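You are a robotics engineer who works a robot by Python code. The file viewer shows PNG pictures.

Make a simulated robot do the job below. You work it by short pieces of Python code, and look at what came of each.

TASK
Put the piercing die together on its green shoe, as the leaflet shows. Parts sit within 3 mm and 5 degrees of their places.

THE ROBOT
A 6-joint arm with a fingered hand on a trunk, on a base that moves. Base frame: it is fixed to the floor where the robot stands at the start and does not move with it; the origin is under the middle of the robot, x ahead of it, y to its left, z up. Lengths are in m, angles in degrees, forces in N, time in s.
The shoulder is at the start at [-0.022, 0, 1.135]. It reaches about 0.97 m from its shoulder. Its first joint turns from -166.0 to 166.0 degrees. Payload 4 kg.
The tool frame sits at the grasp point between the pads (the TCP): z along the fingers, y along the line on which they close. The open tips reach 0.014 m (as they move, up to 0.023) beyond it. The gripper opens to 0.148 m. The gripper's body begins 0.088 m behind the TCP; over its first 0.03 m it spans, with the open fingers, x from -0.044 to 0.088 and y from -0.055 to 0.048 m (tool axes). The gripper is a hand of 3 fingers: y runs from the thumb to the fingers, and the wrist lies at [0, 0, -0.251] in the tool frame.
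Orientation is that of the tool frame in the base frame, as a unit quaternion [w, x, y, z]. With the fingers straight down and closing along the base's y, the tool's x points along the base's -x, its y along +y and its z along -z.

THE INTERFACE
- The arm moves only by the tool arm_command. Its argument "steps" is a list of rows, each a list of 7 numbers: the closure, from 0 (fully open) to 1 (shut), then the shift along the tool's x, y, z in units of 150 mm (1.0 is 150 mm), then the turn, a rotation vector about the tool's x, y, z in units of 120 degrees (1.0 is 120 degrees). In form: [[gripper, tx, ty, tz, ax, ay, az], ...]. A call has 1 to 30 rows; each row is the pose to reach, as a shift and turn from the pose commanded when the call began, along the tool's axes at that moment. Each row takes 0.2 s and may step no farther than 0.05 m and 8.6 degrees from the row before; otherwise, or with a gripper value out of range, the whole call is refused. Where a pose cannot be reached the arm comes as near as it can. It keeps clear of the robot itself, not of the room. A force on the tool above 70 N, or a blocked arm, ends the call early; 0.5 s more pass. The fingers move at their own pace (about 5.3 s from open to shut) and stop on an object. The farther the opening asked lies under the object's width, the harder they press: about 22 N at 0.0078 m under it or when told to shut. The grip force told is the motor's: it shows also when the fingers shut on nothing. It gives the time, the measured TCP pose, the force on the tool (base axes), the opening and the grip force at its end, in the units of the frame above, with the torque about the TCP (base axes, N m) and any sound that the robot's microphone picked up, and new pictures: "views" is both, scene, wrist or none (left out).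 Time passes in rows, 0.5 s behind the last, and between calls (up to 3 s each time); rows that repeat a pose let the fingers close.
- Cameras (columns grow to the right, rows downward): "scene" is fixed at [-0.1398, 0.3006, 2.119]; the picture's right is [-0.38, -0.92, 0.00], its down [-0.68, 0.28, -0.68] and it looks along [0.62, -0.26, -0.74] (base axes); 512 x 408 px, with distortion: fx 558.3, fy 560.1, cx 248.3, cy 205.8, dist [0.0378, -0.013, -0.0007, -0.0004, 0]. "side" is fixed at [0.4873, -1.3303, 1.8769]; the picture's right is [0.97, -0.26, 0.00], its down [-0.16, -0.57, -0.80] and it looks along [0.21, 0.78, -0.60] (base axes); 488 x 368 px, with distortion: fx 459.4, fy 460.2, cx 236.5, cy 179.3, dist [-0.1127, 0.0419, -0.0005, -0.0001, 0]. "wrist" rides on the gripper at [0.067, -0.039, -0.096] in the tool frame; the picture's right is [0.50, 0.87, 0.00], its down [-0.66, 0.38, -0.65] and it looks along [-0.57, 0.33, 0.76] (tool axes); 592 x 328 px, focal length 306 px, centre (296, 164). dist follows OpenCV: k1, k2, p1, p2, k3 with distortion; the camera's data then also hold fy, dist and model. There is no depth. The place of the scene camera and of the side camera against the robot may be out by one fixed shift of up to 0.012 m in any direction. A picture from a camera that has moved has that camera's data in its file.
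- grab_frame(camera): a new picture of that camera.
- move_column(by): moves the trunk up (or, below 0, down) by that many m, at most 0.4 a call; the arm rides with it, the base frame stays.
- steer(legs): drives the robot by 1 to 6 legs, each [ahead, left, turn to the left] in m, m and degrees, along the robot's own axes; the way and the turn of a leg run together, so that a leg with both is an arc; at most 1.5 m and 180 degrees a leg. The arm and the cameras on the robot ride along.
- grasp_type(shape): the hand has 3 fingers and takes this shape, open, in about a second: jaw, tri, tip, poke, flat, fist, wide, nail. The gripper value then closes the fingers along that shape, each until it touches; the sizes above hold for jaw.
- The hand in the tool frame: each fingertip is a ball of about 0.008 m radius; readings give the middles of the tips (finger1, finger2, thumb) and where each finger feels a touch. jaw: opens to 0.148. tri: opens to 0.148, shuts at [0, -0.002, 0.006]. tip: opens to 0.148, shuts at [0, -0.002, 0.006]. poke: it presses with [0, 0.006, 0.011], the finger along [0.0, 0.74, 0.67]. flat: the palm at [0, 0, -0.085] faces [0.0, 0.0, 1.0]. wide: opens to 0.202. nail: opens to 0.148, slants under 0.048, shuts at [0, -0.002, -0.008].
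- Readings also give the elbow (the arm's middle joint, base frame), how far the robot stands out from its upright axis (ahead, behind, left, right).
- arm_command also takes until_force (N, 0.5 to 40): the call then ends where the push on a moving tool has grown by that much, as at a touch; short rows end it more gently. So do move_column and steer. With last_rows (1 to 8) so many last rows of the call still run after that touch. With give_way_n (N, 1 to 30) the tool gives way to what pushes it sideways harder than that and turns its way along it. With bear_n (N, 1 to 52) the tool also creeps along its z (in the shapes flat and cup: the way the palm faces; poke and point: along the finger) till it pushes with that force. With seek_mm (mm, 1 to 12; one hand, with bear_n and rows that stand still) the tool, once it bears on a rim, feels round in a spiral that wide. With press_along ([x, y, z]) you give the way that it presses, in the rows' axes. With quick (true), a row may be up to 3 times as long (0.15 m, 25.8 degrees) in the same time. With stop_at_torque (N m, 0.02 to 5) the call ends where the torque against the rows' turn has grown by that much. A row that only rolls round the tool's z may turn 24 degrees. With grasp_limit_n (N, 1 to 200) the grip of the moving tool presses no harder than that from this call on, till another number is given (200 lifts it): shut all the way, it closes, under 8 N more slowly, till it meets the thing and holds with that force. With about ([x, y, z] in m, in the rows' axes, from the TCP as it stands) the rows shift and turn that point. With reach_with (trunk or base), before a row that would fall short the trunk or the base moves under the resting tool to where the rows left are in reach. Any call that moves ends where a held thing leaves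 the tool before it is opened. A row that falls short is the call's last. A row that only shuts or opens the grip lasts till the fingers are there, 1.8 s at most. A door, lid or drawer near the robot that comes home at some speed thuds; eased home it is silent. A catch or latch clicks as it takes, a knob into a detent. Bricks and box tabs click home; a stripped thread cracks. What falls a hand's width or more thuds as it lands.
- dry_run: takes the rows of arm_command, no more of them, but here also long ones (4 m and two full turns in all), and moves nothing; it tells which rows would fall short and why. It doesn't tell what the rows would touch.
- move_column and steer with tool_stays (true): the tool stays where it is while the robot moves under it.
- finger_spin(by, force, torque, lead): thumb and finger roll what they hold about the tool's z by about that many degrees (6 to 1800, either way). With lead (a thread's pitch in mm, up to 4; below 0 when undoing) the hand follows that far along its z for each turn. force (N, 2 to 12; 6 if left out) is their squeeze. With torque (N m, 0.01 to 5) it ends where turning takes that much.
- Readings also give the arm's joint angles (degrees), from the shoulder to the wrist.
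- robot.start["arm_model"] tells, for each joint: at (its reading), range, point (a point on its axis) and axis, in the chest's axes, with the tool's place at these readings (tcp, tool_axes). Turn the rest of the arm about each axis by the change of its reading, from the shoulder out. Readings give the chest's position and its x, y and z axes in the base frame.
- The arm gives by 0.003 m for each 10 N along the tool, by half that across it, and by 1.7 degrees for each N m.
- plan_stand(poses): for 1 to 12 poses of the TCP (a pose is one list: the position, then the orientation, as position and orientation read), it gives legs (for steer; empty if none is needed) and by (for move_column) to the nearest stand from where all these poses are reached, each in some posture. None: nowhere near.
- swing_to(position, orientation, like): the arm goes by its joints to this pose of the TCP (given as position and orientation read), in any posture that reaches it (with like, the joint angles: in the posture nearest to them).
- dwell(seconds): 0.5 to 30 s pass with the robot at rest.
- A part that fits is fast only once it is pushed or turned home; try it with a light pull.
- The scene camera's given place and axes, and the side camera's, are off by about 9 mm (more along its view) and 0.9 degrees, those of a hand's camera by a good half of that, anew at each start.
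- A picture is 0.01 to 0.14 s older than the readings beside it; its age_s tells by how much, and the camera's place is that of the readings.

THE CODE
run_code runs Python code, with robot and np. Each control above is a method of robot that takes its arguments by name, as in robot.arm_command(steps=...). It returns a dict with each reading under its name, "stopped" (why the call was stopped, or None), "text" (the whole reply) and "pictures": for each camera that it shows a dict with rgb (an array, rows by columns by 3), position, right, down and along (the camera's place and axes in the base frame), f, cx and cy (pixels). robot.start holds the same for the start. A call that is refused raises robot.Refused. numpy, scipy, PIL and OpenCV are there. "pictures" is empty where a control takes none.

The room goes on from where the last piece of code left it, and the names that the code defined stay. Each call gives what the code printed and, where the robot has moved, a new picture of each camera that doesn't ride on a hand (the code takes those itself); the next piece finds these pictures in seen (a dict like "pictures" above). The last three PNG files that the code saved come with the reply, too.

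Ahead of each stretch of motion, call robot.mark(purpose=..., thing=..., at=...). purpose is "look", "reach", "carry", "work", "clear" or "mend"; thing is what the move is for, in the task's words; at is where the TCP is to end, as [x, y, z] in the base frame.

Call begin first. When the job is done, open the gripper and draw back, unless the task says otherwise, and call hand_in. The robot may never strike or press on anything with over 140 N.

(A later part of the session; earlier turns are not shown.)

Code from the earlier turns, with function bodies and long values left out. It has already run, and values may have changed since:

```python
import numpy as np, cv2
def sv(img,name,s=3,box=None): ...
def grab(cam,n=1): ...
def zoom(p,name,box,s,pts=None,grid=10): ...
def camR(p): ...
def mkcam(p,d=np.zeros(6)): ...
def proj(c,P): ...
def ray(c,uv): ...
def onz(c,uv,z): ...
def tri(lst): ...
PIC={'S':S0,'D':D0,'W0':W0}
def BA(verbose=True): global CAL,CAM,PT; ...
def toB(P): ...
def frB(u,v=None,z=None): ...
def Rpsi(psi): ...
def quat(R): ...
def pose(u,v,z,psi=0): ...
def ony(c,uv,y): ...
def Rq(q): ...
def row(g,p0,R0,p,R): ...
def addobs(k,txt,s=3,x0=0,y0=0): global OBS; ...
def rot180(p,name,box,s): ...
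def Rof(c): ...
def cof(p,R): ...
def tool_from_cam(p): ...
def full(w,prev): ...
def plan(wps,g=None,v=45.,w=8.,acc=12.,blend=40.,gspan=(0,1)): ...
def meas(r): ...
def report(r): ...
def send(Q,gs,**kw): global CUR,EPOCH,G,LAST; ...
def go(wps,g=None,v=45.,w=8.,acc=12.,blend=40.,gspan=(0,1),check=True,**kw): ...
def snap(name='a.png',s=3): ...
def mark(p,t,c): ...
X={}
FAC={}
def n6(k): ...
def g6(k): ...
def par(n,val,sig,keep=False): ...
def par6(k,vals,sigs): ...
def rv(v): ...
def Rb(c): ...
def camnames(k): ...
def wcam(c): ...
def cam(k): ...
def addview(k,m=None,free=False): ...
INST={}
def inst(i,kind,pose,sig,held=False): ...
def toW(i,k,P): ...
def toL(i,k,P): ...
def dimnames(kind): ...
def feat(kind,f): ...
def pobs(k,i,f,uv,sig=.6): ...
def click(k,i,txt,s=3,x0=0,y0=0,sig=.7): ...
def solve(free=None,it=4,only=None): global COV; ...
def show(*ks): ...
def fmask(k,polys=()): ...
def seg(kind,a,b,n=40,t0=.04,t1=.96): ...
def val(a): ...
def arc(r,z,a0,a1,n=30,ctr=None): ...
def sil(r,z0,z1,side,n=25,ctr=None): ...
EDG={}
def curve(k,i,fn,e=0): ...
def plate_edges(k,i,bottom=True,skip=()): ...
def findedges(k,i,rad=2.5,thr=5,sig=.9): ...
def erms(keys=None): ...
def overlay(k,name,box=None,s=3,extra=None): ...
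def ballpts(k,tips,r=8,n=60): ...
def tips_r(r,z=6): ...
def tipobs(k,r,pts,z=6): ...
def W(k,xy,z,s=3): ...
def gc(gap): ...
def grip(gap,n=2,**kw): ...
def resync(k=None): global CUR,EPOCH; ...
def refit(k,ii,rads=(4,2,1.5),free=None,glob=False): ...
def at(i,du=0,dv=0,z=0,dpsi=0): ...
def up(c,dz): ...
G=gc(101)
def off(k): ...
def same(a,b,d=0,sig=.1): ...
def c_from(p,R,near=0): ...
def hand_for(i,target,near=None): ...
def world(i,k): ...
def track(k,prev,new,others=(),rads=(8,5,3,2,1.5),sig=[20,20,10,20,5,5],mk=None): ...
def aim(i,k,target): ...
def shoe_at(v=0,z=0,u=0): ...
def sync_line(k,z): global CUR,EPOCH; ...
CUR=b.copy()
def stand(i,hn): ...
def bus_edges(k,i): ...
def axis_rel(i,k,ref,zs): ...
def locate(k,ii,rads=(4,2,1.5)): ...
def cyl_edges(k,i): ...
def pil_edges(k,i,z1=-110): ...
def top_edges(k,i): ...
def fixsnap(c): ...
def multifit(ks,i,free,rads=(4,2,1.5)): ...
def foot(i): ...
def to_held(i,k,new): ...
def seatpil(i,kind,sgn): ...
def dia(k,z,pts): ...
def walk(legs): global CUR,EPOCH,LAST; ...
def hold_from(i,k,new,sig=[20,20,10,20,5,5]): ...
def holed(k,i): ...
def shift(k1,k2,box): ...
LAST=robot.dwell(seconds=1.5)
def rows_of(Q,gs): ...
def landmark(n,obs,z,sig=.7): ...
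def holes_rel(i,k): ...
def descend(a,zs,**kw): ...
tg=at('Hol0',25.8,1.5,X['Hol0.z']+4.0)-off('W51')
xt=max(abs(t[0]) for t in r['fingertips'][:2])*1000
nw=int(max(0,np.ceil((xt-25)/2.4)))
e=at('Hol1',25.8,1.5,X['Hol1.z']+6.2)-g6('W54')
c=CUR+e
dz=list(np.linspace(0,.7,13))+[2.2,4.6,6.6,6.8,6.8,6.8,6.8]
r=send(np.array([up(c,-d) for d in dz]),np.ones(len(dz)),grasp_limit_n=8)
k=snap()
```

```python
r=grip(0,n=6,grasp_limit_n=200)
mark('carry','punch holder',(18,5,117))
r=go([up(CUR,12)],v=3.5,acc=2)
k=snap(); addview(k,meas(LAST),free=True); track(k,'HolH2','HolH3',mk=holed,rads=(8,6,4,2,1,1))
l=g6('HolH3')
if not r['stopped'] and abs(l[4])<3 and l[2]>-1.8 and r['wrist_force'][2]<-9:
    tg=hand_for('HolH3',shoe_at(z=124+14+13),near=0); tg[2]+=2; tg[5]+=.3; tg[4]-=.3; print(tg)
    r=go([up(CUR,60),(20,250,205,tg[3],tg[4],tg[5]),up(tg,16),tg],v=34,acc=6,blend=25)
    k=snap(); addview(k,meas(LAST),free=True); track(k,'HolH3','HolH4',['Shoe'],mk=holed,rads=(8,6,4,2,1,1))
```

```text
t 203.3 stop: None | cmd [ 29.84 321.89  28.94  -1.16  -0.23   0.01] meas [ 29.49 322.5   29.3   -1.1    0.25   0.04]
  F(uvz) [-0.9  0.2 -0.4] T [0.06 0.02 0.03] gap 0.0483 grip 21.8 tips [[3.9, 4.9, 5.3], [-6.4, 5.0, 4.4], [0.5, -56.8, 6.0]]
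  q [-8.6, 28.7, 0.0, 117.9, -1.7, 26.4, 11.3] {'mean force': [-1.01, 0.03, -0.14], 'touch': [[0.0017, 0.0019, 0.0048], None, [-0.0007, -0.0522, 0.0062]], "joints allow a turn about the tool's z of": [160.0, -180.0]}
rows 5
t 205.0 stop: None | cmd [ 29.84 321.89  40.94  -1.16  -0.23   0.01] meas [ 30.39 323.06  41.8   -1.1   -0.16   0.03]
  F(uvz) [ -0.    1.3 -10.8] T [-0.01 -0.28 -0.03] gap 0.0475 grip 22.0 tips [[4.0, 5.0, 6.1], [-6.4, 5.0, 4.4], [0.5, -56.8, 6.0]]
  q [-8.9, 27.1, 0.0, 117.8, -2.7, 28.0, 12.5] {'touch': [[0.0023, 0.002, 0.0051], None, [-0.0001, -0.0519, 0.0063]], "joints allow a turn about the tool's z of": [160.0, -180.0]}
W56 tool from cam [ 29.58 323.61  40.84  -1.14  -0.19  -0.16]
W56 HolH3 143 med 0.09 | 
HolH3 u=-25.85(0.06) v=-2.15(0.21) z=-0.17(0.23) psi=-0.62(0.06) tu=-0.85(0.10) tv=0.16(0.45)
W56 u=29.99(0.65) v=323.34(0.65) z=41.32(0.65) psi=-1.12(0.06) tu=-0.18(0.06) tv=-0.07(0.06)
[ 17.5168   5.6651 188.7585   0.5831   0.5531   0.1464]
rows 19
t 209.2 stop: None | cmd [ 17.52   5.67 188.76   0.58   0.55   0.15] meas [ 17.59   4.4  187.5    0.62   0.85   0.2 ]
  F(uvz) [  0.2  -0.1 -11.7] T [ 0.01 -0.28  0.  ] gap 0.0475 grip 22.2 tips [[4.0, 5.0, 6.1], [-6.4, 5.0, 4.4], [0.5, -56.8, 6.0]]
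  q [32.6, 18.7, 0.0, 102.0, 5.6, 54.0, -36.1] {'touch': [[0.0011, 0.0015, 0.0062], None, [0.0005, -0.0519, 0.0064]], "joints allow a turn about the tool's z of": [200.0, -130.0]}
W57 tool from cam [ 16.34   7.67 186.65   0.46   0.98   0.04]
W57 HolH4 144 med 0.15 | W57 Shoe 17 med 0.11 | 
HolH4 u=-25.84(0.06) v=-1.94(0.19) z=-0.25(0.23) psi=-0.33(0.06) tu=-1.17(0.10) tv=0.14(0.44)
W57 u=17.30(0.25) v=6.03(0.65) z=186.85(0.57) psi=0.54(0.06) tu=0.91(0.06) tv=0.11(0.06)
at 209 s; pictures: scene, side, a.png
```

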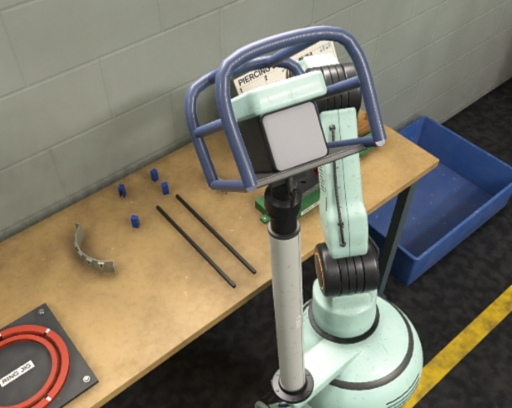

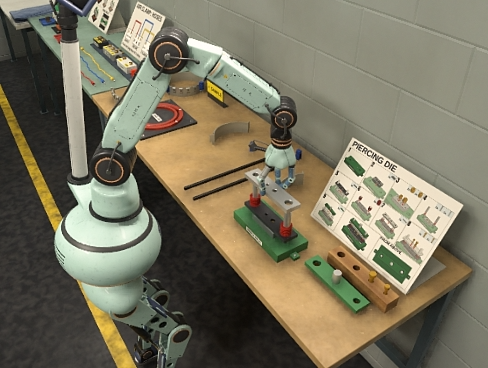

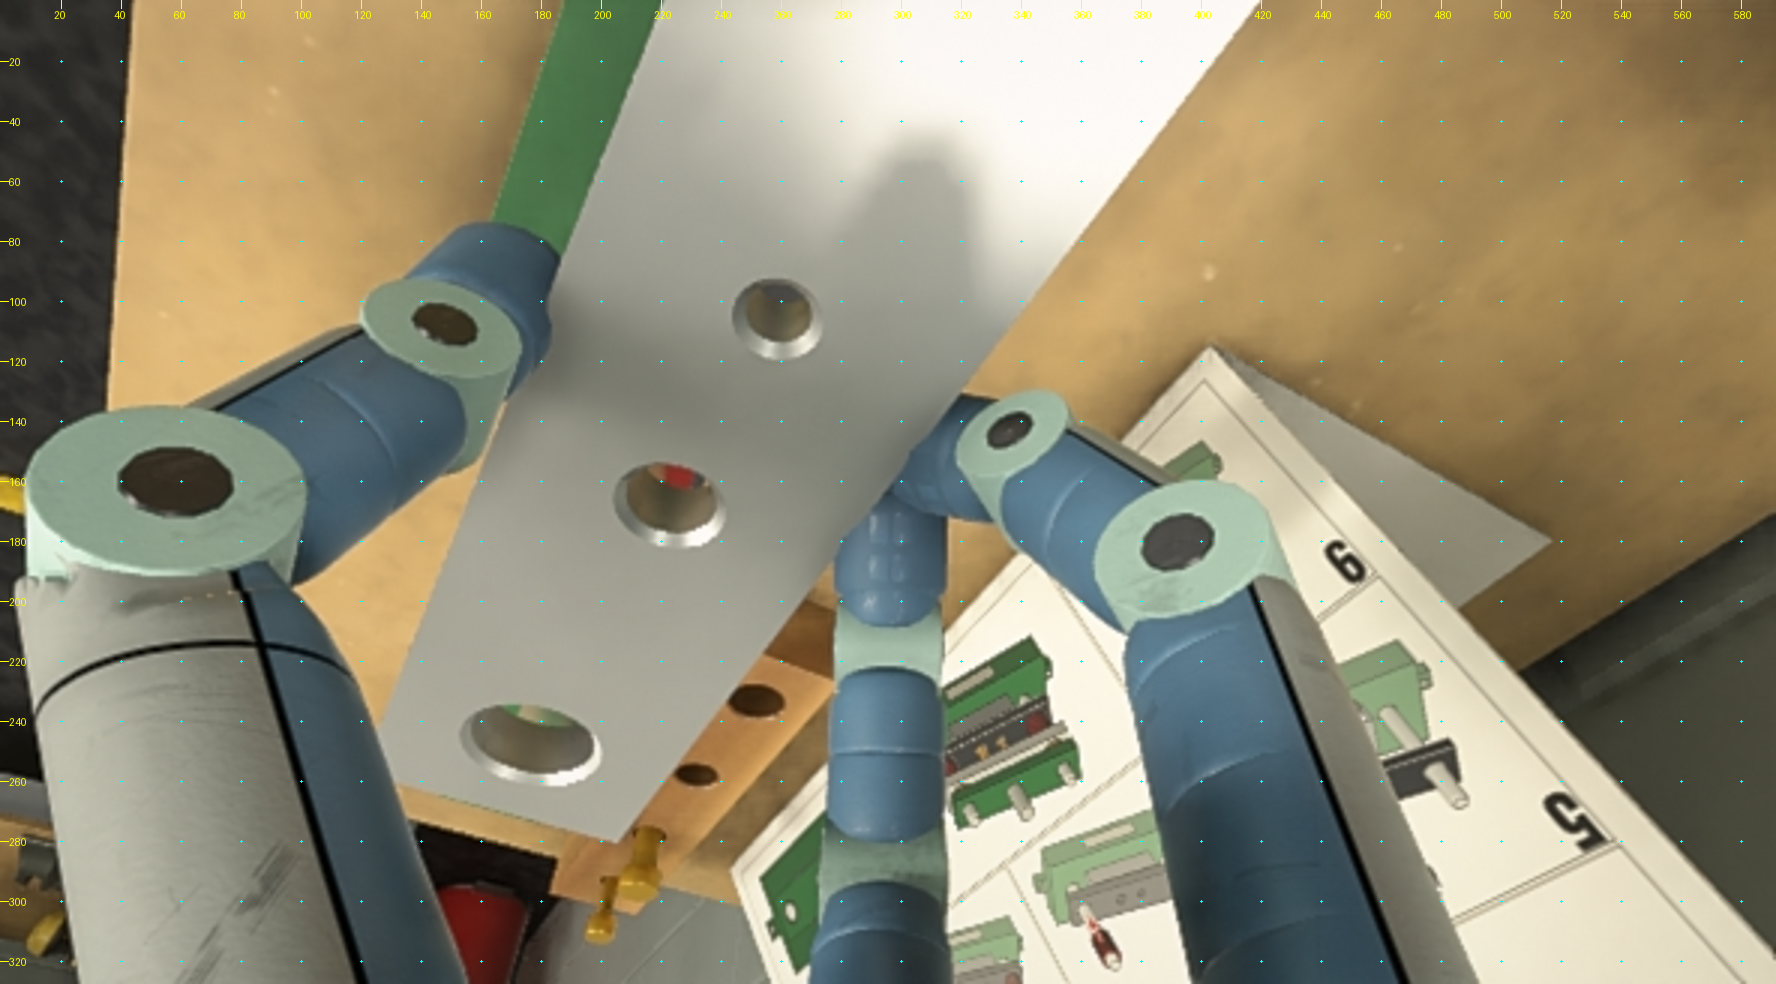

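```python
k='W57'
for n,xy,z in [('leafBL',(1211,345),6),('standC',(1552,541),6),('leafBR',(731,872),6),('spA',(1208,272),4.2),('rh1',(757,701),44.5),('rh2',(697,775),44.5)]: landmark(n,{k:xy},z)
solve(free=n6(k)); show(k); print(world('HolH4',k)-g6('Shoe')); hr=holes_rel('HolH4',k); print(hr)
assert np.abs(hr[:,0]).max()<3
a=aim('HolH4',k,shoe_at(u=.2,v=-.2,z=124+14+3)); print(a)
r=descend(a,[(a[2]-12,2),(a[2]-56,8),(a[2]-66,2)],until_force=8)
k=snap(); addview(k,meas(LAST),free=True); track(k,'HolH4','HolH5',['Shoe'],mk=holed,rads=(4,2,1,1)); print(world('HolH5',k)-g6('Shoe'))
```

```text
leafBL W57 [159.   -4.9   6. ] | 
standC W57 [349.8  -2.    6. ] | 
leafBR W57 [ 167.4 -431.5    6. ] | 
spA W57 [139.3  15.1   4.2] | 
rh1 W57 [  90.  -223.3   44.5] | 
rh2 W57 [  89.9 -287.8   44.5] | 
W57 u=17.37(0.24) v=5.83(0.41) z=187.25(0.40) psi=0.53(0.06) tu=0.92(0.06) tv=0.09(0.06)
[ -0.1727   0.4001 151.5262   0.2307  -0.2402   0.233 ]
[[ -0.5431  85.3304 137.0932]
 [  0.1427 -84.6548 137.8035]]
[ 17.8689   4.9626 178.3414   0.3545   0.7939  -0.0799]
rows 20
!! STOPPED: CUR needs a resync
t 214.4 stop: stopped in row 20: the force on the tool changed by as much as was asked; the commanded pose now lies on the row's line, as far along as the tool got | cmd [ 17.87   4.96 112.34   0.35   0.79  -0.08] meas [ 17.52   4.52 116.3    0.62   0.85   0.2 ]
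  F(uvz) [-0.5  0.5 -8.7] T [-0.01 -0.27  0.02] gap 0.047 grip 22.3 tips [[4.0, 5.0, 6.1], [-4.6, 4.9, 4.6], [-0.3, -56.7, 4.9]]
  q [32.0, 25.2, 0.0, 105.3, 6.3, 44.3, -36.8] {'touch': [None, None, [-0.0007, -0.0517, 0.0057]], "joints allow a turn about the tool's z of": [210.0, -130.0], 'stopped in row 20': "the force on the tool changed by as much as was asked; the commanded pose now lies on the row's line, as far along as the tool got"}
W58 tool from cam [ 18.75   4.77 115.05   0.56   0.99   0.18]
W58 HolH5 130 med 0.11 | W58 Shoe 43 med 0.08 | 
HolH5 u=-25.77(0.06) v=-2.11(0.20) z=-0.09(0.24) psi=-0.37(0.06) tu=-0.93(0.11) tv=0.14(0.47)
W58 u=17.82(0.14) v=4.77(0.49) z=115.08(0.26) psi=0.57(0.06) tu=0.93(0.06) tv=0.19(0.06)
[ 0.355  -0.8497 79.5461  0.2384 -0.0036  0.3352]
at 214 s; pictures: scene, side, a.png
```

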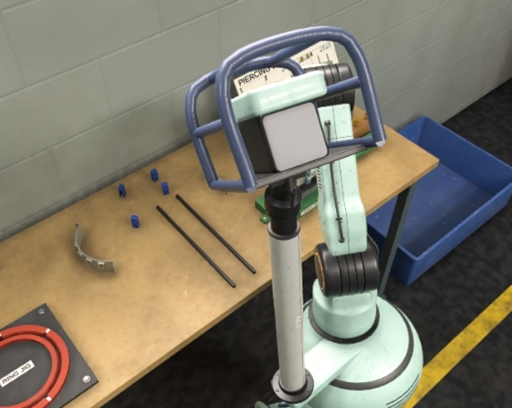

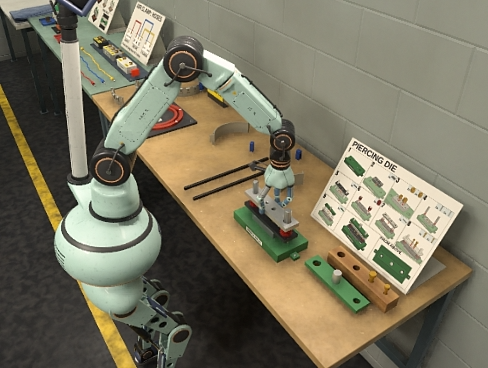

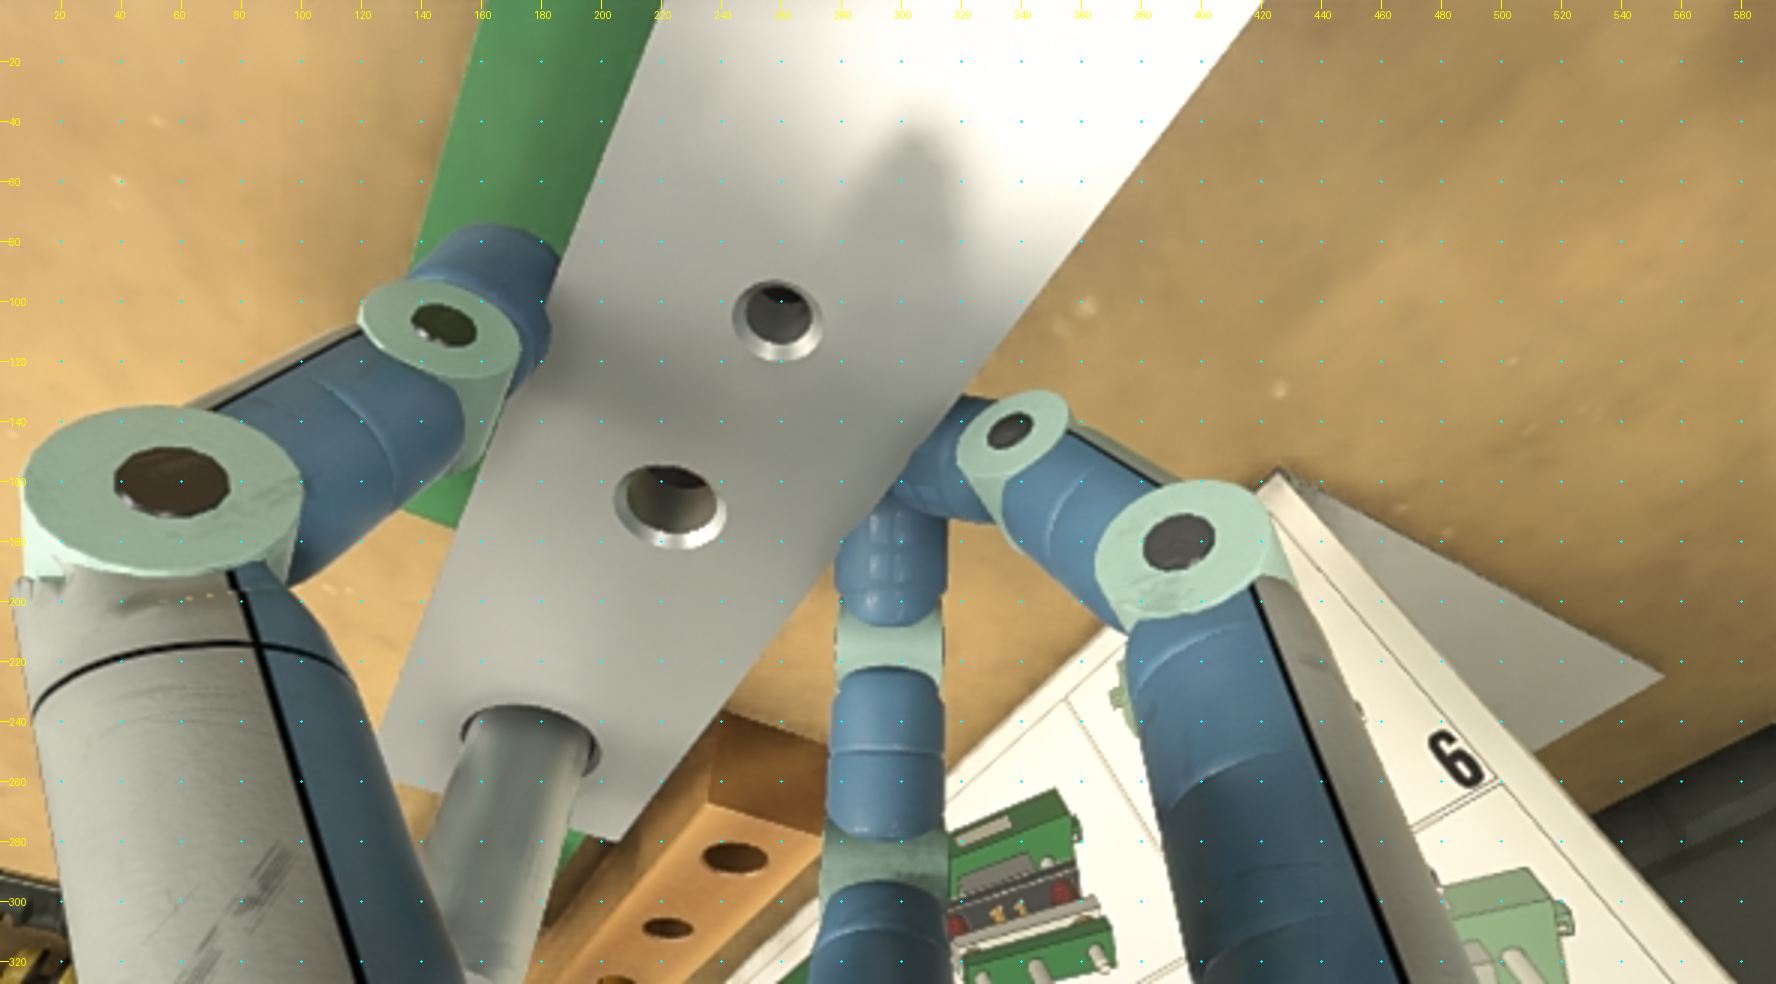

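```python
import inspect
print(CUR,G)
print(LAST['text'])
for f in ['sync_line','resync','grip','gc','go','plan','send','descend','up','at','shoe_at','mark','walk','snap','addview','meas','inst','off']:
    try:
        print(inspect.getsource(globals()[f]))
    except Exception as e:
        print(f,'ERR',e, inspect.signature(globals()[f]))
```

```text
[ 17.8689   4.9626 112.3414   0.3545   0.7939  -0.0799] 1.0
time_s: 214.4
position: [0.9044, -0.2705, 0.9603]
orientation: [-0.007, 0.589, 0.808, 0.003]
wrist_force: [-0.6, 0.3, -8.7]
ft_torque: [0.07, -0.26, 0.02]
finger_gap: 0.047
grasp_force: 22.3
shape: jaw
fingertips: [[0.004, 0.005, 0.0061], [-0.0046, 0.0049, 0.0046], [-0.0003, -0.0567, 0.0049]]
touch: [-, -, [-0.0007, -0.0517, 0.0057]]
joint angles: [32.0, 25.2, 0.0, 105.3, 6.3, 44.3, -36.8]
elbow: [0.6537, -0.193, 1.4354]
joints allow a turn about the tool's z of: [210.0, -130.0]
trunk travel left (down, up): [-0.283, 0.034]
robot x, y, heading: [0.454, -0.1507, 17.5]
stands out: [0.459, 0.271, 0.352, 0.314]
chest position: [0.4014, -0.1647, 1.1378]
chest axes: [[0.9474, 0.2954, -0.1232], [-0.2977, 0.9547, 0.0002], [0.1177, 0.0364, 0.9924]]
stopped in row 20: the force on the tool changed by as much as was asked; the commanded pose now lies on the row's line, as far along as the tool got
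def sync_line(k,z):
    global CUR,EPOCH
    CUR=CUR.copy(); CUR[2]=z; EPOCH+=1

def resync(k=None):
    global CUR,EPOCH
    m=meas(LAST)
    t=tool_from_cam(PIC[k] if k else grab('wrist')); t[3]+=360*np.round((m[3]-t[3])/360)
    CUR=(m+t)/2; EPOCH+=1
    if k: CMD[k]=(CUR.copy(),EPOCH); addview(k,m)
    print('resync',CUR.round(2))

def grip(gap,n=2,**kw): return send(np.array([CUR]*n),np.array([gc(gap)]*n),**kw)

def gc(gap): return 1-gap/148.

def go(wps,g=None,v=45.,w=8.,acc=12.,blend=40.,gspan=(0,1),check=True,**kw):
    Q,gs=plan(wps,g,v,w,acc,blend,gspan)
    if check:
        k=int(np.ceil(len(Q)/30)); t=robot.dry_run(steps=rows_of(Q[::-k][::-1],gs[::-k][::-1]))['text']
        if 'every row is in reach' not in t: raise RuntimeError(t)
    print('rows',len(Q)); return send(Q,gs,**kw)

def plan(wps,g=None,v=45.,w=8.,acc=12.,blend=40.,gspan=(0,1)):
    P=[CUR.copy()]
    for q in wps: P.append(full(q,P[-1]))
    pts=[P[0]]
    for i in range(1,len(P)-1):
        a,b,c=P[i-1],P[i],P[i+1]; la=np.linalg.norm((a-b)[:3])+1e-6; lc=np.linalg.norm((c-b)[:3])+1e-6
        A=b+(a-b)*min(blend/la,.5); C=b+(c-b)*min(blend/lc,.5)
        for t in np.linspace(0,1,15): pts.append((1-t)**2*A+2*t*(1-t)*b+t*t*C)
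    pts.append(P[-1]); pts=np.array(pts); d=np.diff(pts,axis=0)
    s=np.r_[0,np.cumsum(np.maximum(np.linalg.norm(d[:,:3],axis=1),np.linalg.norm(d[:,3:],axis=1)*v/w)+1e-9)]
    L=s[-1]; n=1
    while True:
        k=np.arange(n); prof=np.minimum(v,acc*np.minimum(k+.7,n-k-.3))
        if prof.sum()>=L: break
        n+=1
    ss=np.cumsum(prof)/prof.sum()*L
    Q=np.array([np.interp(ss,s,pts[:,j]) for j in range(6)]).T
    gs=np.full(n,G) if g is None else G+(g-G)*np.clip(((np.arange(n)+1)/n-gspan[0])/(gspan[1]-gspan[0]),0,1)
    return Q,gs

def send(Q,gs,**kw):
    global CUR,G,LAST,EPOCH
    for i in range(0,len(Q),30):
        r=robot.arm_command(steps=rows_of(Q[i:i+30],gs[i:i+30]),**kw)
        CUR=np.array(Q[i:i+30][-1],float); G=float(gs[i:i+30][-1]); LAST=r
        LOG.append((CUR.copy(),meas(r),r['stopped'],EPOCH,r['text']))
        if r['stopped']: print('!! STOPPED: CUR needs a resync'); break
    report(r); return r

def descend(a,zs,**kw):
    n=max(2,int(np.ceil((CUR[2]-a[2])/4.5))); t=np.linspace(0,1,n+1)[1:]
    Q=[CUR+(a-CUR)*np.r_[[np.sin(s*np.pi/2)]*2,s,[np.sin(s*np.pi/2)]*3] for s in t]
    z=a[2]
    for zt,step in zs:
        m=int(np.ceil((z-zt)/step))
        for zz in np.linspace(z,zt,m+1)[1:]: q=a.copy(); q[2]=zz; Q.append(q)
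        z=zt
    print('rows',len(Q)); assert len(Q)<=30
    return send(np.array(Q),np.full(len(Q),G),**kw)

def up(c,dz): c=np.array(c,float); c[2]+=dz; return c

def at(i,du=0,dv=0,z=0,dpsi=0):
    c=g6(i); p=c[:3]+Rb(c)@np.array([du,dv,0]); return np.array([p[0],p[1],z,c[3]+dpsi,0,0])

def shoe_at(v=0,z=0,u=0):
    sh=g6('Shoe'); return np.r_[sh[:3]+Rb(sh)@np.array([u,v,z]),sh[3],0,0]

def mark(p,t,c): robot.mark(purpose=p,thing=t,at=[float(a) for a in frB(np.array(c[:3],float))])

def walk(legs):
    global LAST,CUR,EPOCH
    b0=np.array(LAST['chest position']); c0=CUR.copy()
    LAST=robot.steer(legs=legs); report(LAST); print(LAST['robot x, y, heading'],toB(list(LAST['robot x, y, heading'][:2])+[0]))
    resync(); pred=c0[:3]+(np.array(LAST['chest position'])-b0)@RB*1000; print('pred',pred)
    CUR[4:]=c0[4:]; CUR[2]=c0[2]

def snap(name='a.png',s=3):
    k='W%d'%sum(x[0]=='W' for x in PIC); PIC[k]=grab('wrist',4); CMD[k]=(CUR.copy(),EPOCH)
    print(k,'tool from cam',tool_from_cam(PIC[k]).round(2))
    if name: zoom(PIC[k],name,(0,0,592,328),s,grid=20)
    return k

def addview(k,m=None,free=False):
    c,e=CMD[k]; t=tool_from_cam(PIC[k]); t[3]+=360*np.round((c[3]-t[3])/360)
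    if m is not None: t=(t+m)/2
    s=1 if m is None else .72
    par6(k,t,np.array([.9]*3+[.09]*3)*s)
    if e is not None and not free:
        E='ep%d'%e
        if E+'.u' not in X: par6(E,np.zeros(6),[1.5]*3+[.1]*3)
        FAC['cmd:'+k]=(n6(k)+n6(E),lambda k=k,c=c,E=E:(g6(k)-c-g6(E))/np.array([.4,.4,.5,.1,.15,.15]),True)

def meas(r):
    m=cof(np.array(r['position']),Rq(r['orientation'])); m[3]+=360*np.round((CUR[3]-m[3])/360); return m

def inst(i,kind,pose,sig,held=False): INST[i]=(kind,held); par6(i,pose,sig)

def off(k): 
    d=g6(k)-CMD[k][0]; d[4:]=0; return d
at 214 s; pictures: none, as the robot has not moved
```

```python
sync_line('W58',116.7)
mark('clear','punch holder',np.r_[CUR[:2],210])
grip(108,n=1)
print(LAST['fingertips'],LAST['touch'])
k=snap('a.png'); addview(k,meas(LAST))
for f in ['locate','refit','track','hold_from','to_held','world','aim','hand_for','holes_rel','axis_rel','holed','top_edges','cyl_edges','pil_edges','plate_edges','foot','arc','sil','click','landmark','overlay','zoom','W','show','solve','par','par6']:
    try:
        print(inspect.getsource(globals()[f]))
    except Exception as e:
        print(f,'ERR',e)
```

```text
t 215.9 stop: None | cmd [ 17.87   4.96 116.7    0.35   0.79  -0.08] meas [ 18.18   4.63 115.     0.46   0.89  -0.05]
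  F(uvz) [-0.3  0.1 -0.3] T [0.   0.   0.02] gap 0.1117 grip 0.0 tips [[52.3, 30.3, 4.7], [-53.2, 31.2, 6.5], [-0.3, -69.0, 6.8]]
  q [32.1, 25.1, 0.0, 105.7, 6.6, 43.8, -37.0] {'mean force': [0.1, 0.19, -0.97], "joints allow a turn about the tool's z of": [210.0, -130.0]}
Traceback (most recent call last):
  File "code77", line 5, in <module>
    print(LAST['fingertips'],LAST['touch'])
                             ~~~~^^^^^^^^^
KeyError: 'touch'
at 216 s; pictures: scene, side
```

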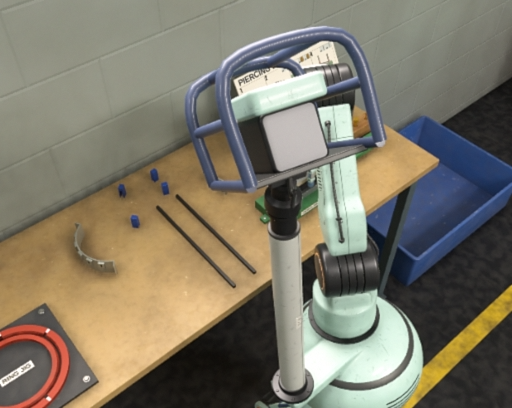

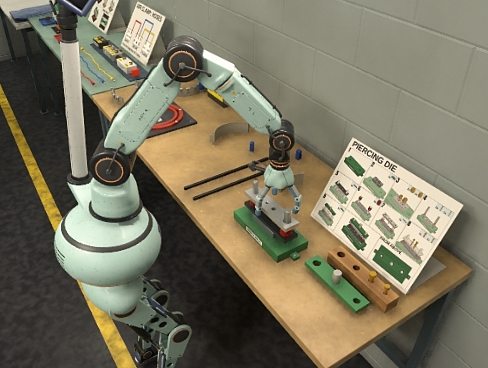

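```python
k=snap('a.png'); addview(k,meas(LAST))
```

```text
W59 tool from cam [ 16.92   6.58 114.86   0.54   0.9   -0.13]
at 216 s; pictures: a.png
```

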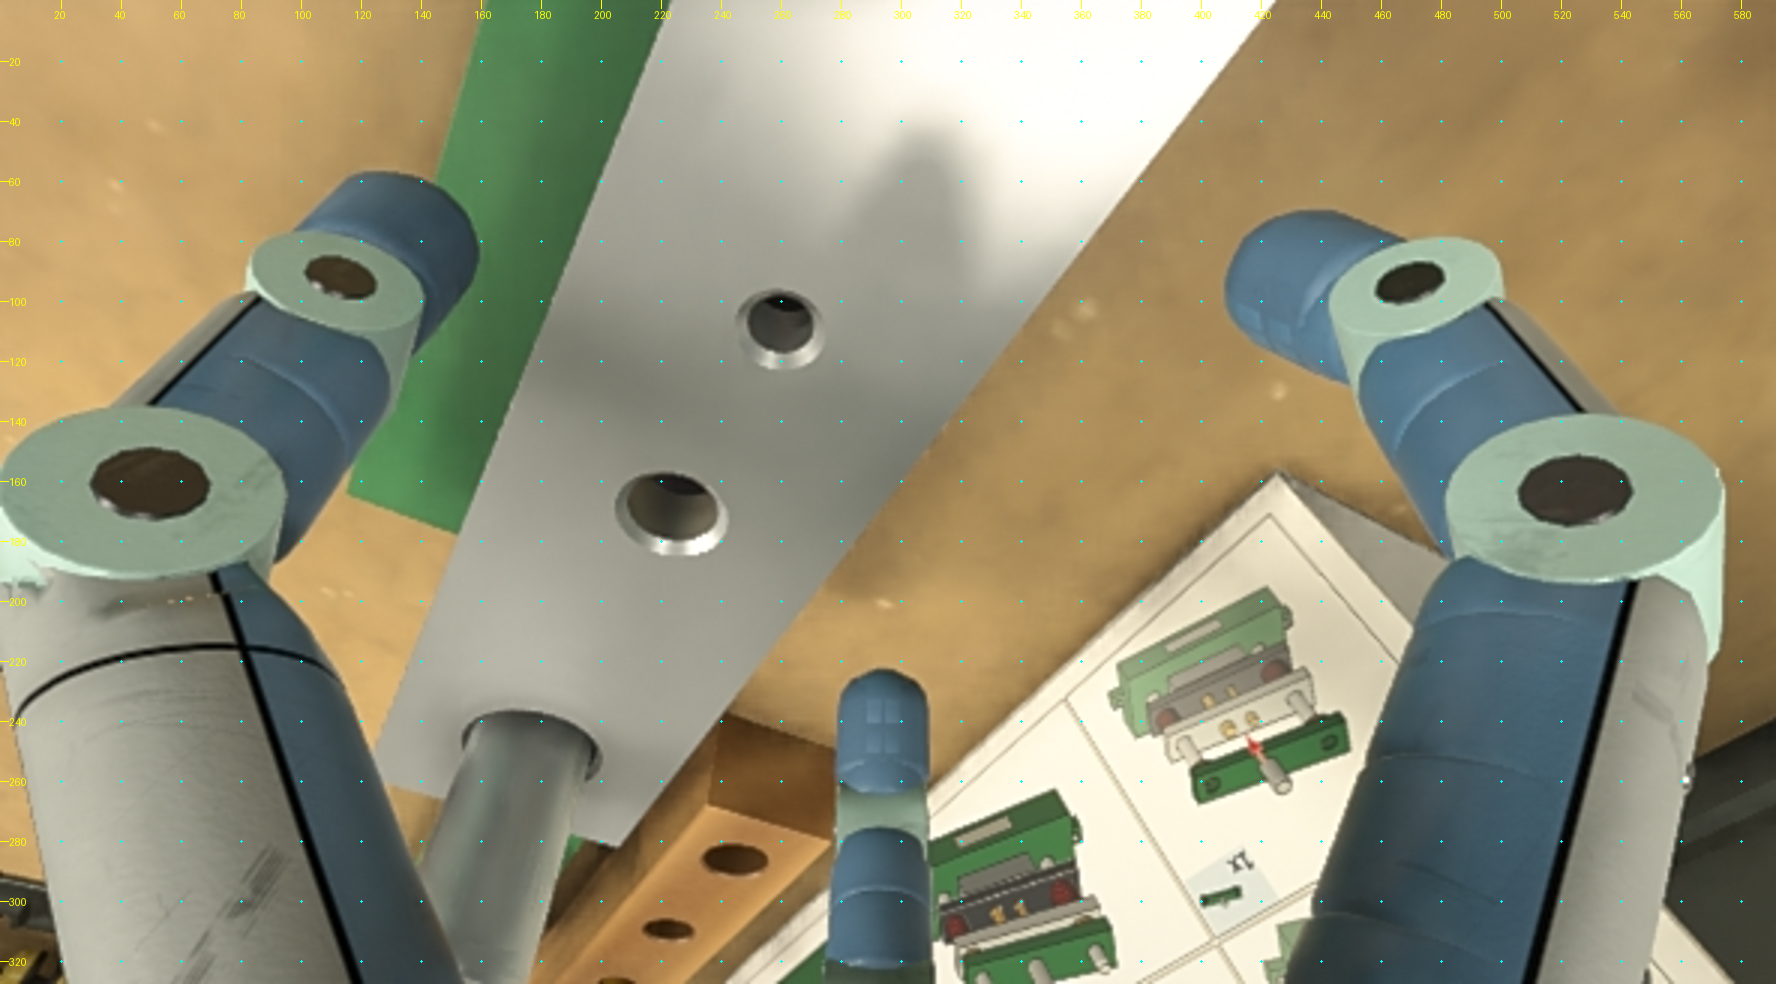

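```python
print([ (i,v) for i,v in INST.items() if v[0] in('hol','top','punL','punR')])
print({n:round(X[n],2) for n in X if n.split('.')[0] in ('hol','str','top','g','punL','punR','die','busL','busR','pilL','pilR','spr','shoe')})
print([kk for kk in EDG if kk[0] in('W58','W57')])
print(g6('Top0'),g6('PunL0'),g6('PunR0'),g6('Shoe'))
```

```text
[('Hol0', ('hol', False)), ('Top0', ('top', False)), ('PunR0', ('punR', False)), ('PunL0', ('punL', False)), ('HolH', ('hol', True)), ('HolH1', ('hol', True)), ('Hol1', ('hol', False)), ('HolH2', ('hol', True)), ('HolH3', ('hol', True)), ('HolH4', ('hol', True)), ('HolH5', ('hol', True))]
{'shoe.L': np.float64(249.52), 'shoe.W': np.float64(119.59), 'shoe.T': np.float64(31.14), 'die.L': np.float64(115.5), 'die.W': np.float64(55.77), 'die.T': np.float64(21.61), 'hol.L': np.float64(220.25), 'hol.W': np.float64(52.28), 'hol.T': np.float64(14.08), 'str.L': np.float64(219.69), 'str.W': np.float64(51.89), 'str.T': np.float64(11.7), 'top.L': np.float64(220.19), 'top.W': np.float64(52.32), 'top.T': np.float64(13.96), 'top.H': np.float64(36.64), 'g.p': np.float64(84.99), 'g.hL': np.float64(20.26), 'g.hR': np.float64(-15.79), 'g.dLu': np.float64(15.13), 'g.dRu': np.float64(-8.03), 'g.dv': np.float64(47.04), 'g.dH': np.float64(13.79), 'busL.R': np.float64(9.39), 'busL.H': np.float64(22.01), 'busL.r': np.float64(3.98), 'busR.R': np.float64(13.07), 'busR.H': np.float64(22.01), 'busR.r': np.float64(6.5), 'spr.R': np.float64(17.84), 'spr.H': np.float64(31.57), 'spr.r': np.float64(11.51), 'pilR.R': np.float64(11.01), 'pilR.r': np.float64(9.08), 'pilR.H': np.float64(149.9), 'pilL.R': np.float64(9.03), 'pilL.r': np.float64(7.03), 'pilL.H': np.float64(149.9), 'top.R': np.float64(11.51), 'str.rhL': np.float64(6.2), 'str.rhR': np.float64(8.65), 'str.rpR':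 np.float64(12.84), 'str.rpL': np.float64(10.8), 'hol.rhL': np.float64(5.69), 'hol.rhR': np.float64(8.12), 'hol.rpR': np.float64(12.81), 'hol.rpL': np.float64(10.8)}
[('W57', 'HolH4'), ('W57', 'Shoe'), ('W58', 'HolH5'), ('W58', 'Shoe')]
[  17.8352 -288.3233   27.9838  180.1361    0.0092   -0.0069] [  91.659  -406.2214   72.8919    0.        0.        0.    ] [  91.4754 -351.7095   72.8987    0.        0.        0.    ] [-8.2751  3.2533 35.488  -0.0345 -0.0012 -0.0113]
at 216 s; pictures: none, as the robot has not moved
```

```python
inst('HolS','hol',shoe_at(z=79.6),[1,1,1,.5,.5,.5])
EDG[('W59','HolS')]=holed('W59','HolS'); EDG[('W59','Shoe')]=plate_edges('W59','Shoe')
refit('W59',['HolS','Shoe'],rads=(5,3,2,1.5),free=n6('HolS')); show('HolS','W59')
overlay('W59','a.png')
```

```text
W59 HolS 149 med 0.12 | W59 Shoe 55 med 0.16 | 
HolS u=-9.04(0.20) v=2.27(0.34) z=114.67(0.38) psi=0.04(0.07) tu=-0.04(0.11) tv=0.06(0.34)
W59 u=16.08(0.20) v=5.18(0.31) z=114.08(0.35) psi=0.46(0.05) tu=0.88(0.06) tv=-0.05(0.06)
at 216 s; pictures: a.png
```

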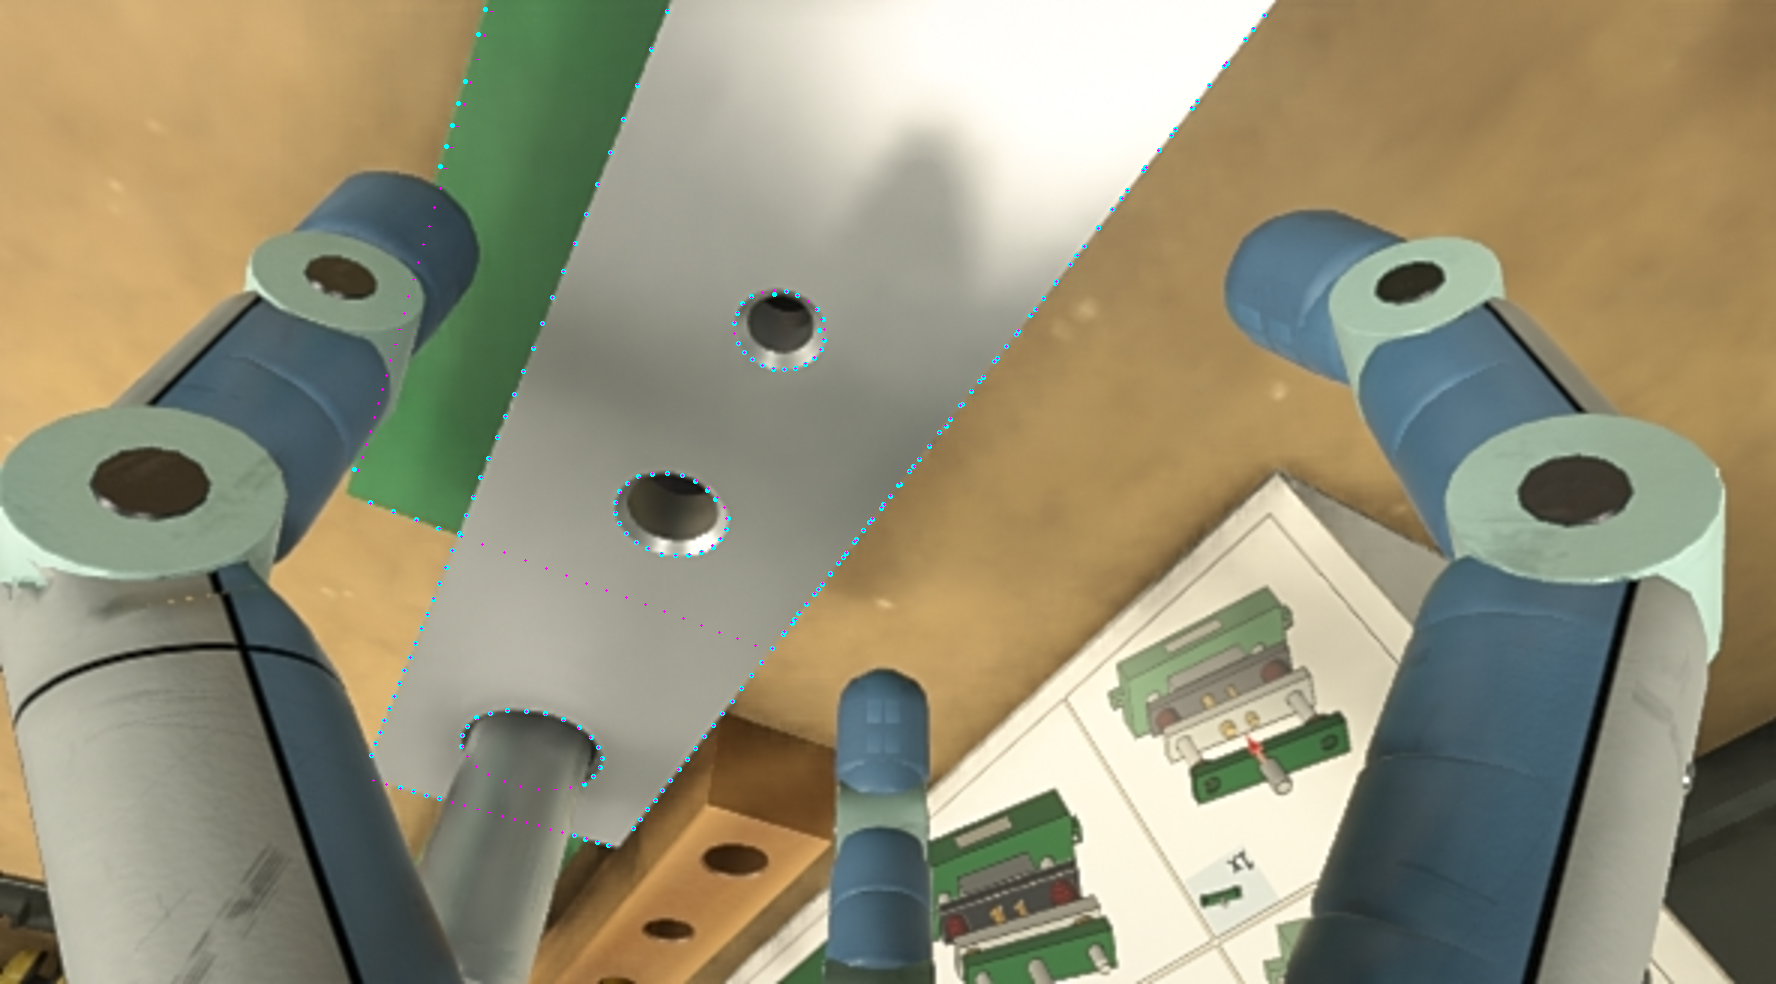

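```python
c=np.array([CUR[0]+8,CUR[1],205,0,0,0]); mark('clear','punch holder',c)
go([up(CUR,45),c],g=gc(90),gspan=(.5,1))
mark('reach','large punch',np.r_[g6('PunR0')[:2],80])
walk([[0,-0.275,0]])
k=snap('a.png'); addview(k,meas(LAST),free=True)
```

```text
rows 5
t 217.4 stop: None | cmd [ 25.87   4.96 205.     0.     0.     0.  ] meas [ 23.92   5.58 204.8   -0.05   0.44   0.18]
  F(uvz) [ 0.1  0.4 -0.4] T [0.   0.   0.01] gap 0.0929 grip 0.0 tips [[45.6, 26.6, 5.9], [-46.4, 27.0, 6.0], [-0.3, -54.7, 6.5]]
  q [32.1, 18.1, 0.0, 99.8, 4.9, 56.5, -34.5] {"joints allow a turn about the tool's z of": [200.0, -130.0]}
t 220.5 stop: None | cmd [ 25.87   4.96 205.     0.     0.     0.  ] meas [  25.36 -269.45  204.1     0.05    0.44    0.18]
  F(uvz) [0.4 0.1 0.3] T [-0.03  0.02  0.01] gap 0.0895 grip 0.0 tips [[45.8, 26.2, 5.3], [-46.4, 27.0, 6.0], [0.6, -53.5, 6.2]]
  q [32.2, 18.1, 0.0, 99.8, 4.9, 56.5, -34.6] {}
[0.5317, -0.4097, 17.5] [-379.6743  -18.2431 -844.    ]
resync [  24.81 -268.14  204.14    0.07    0.46    0.13]
pred [  26.8764 -267.7306  203.6   ]
W60 tool from cam [  24.26 -266.84  204.19    0.09    0.48    0.08]
at 220 s; pictures: scene, side, a.png
```

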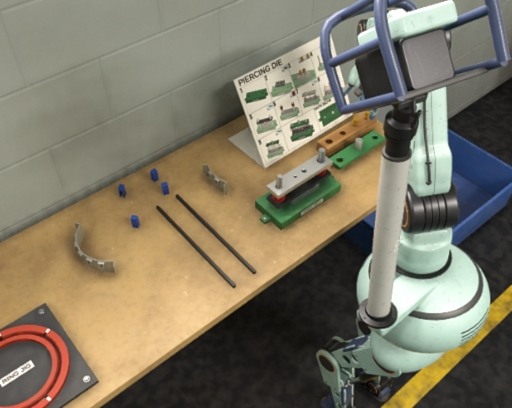

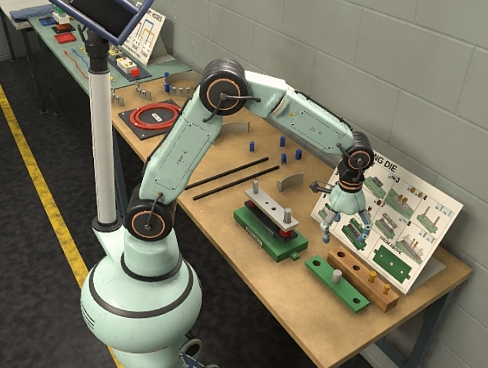

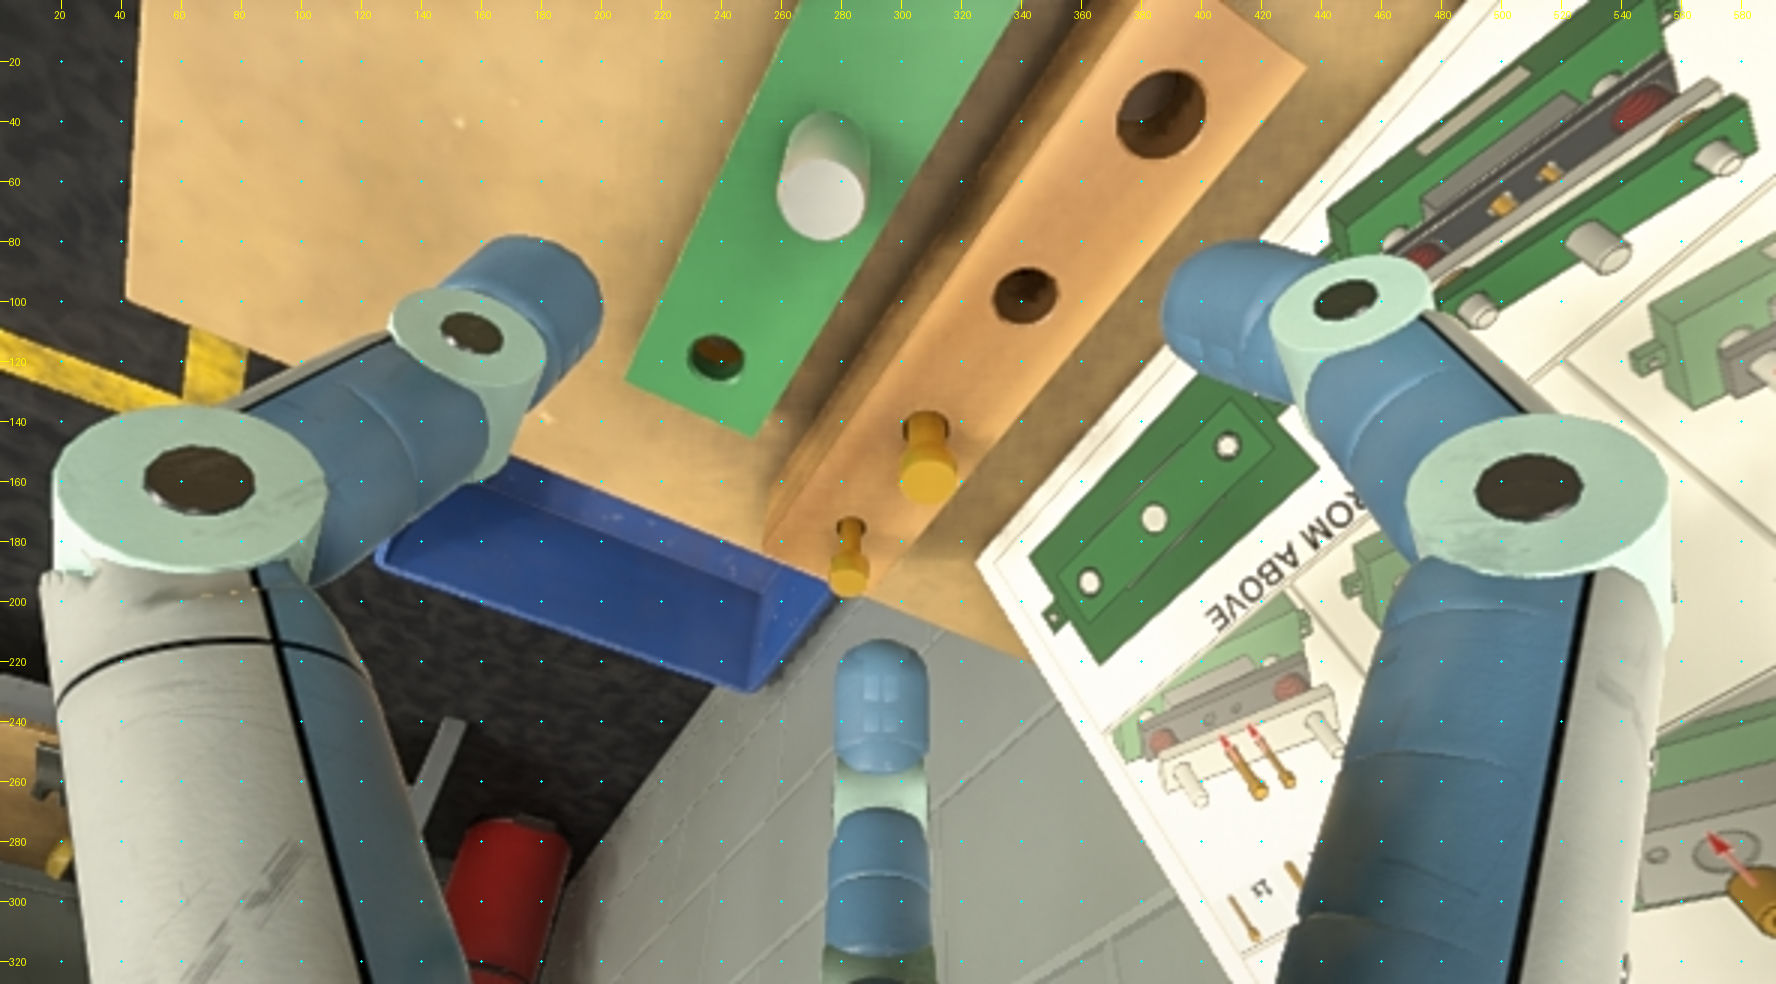

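```python
k='W60'
EDG[(k,'Top0')]=top_edges(k,'Top0')
refit(k,['Top0'],rads=(4,2,1.5)); show(k)
overlay(k,'a.png',(180,0,400,210),6,extra=proj(cam(k),np.array([g6('PunR0')[:3],g6('PunL0')[:3],g6('rh1')[:3],g6('rh2')[:3],g6('leafBR')[:3]])))
zoom(PIC[k],'b.png',(260,125,340,210),14)
zoom(PIC[k],'c.png',(360,190,470,328),9)
print([kk for kk in FAC if 'Pun' in kk and not kk.startswith('pri')])
```

```text
W60 Top0 131 med 0.14 | 
W60 u=25.83(0.22) v=-268.06(0.31) z=204.26(0.48) psi=0.08(0.06) tu=0.46(0.06) tv=0.11(0.06)
['pt:S:PunR0:c', 'pt:D:PunR0:c', 'pt:S:PunL0:c', 'pt:D:PunL0:c', 'same:PunR0.z:PunL0.z', 'pt:W22:PunL0:c', 'pt:W22:PunR0:c']
at 220 s; pictures: a.png, b.png, c.png
```

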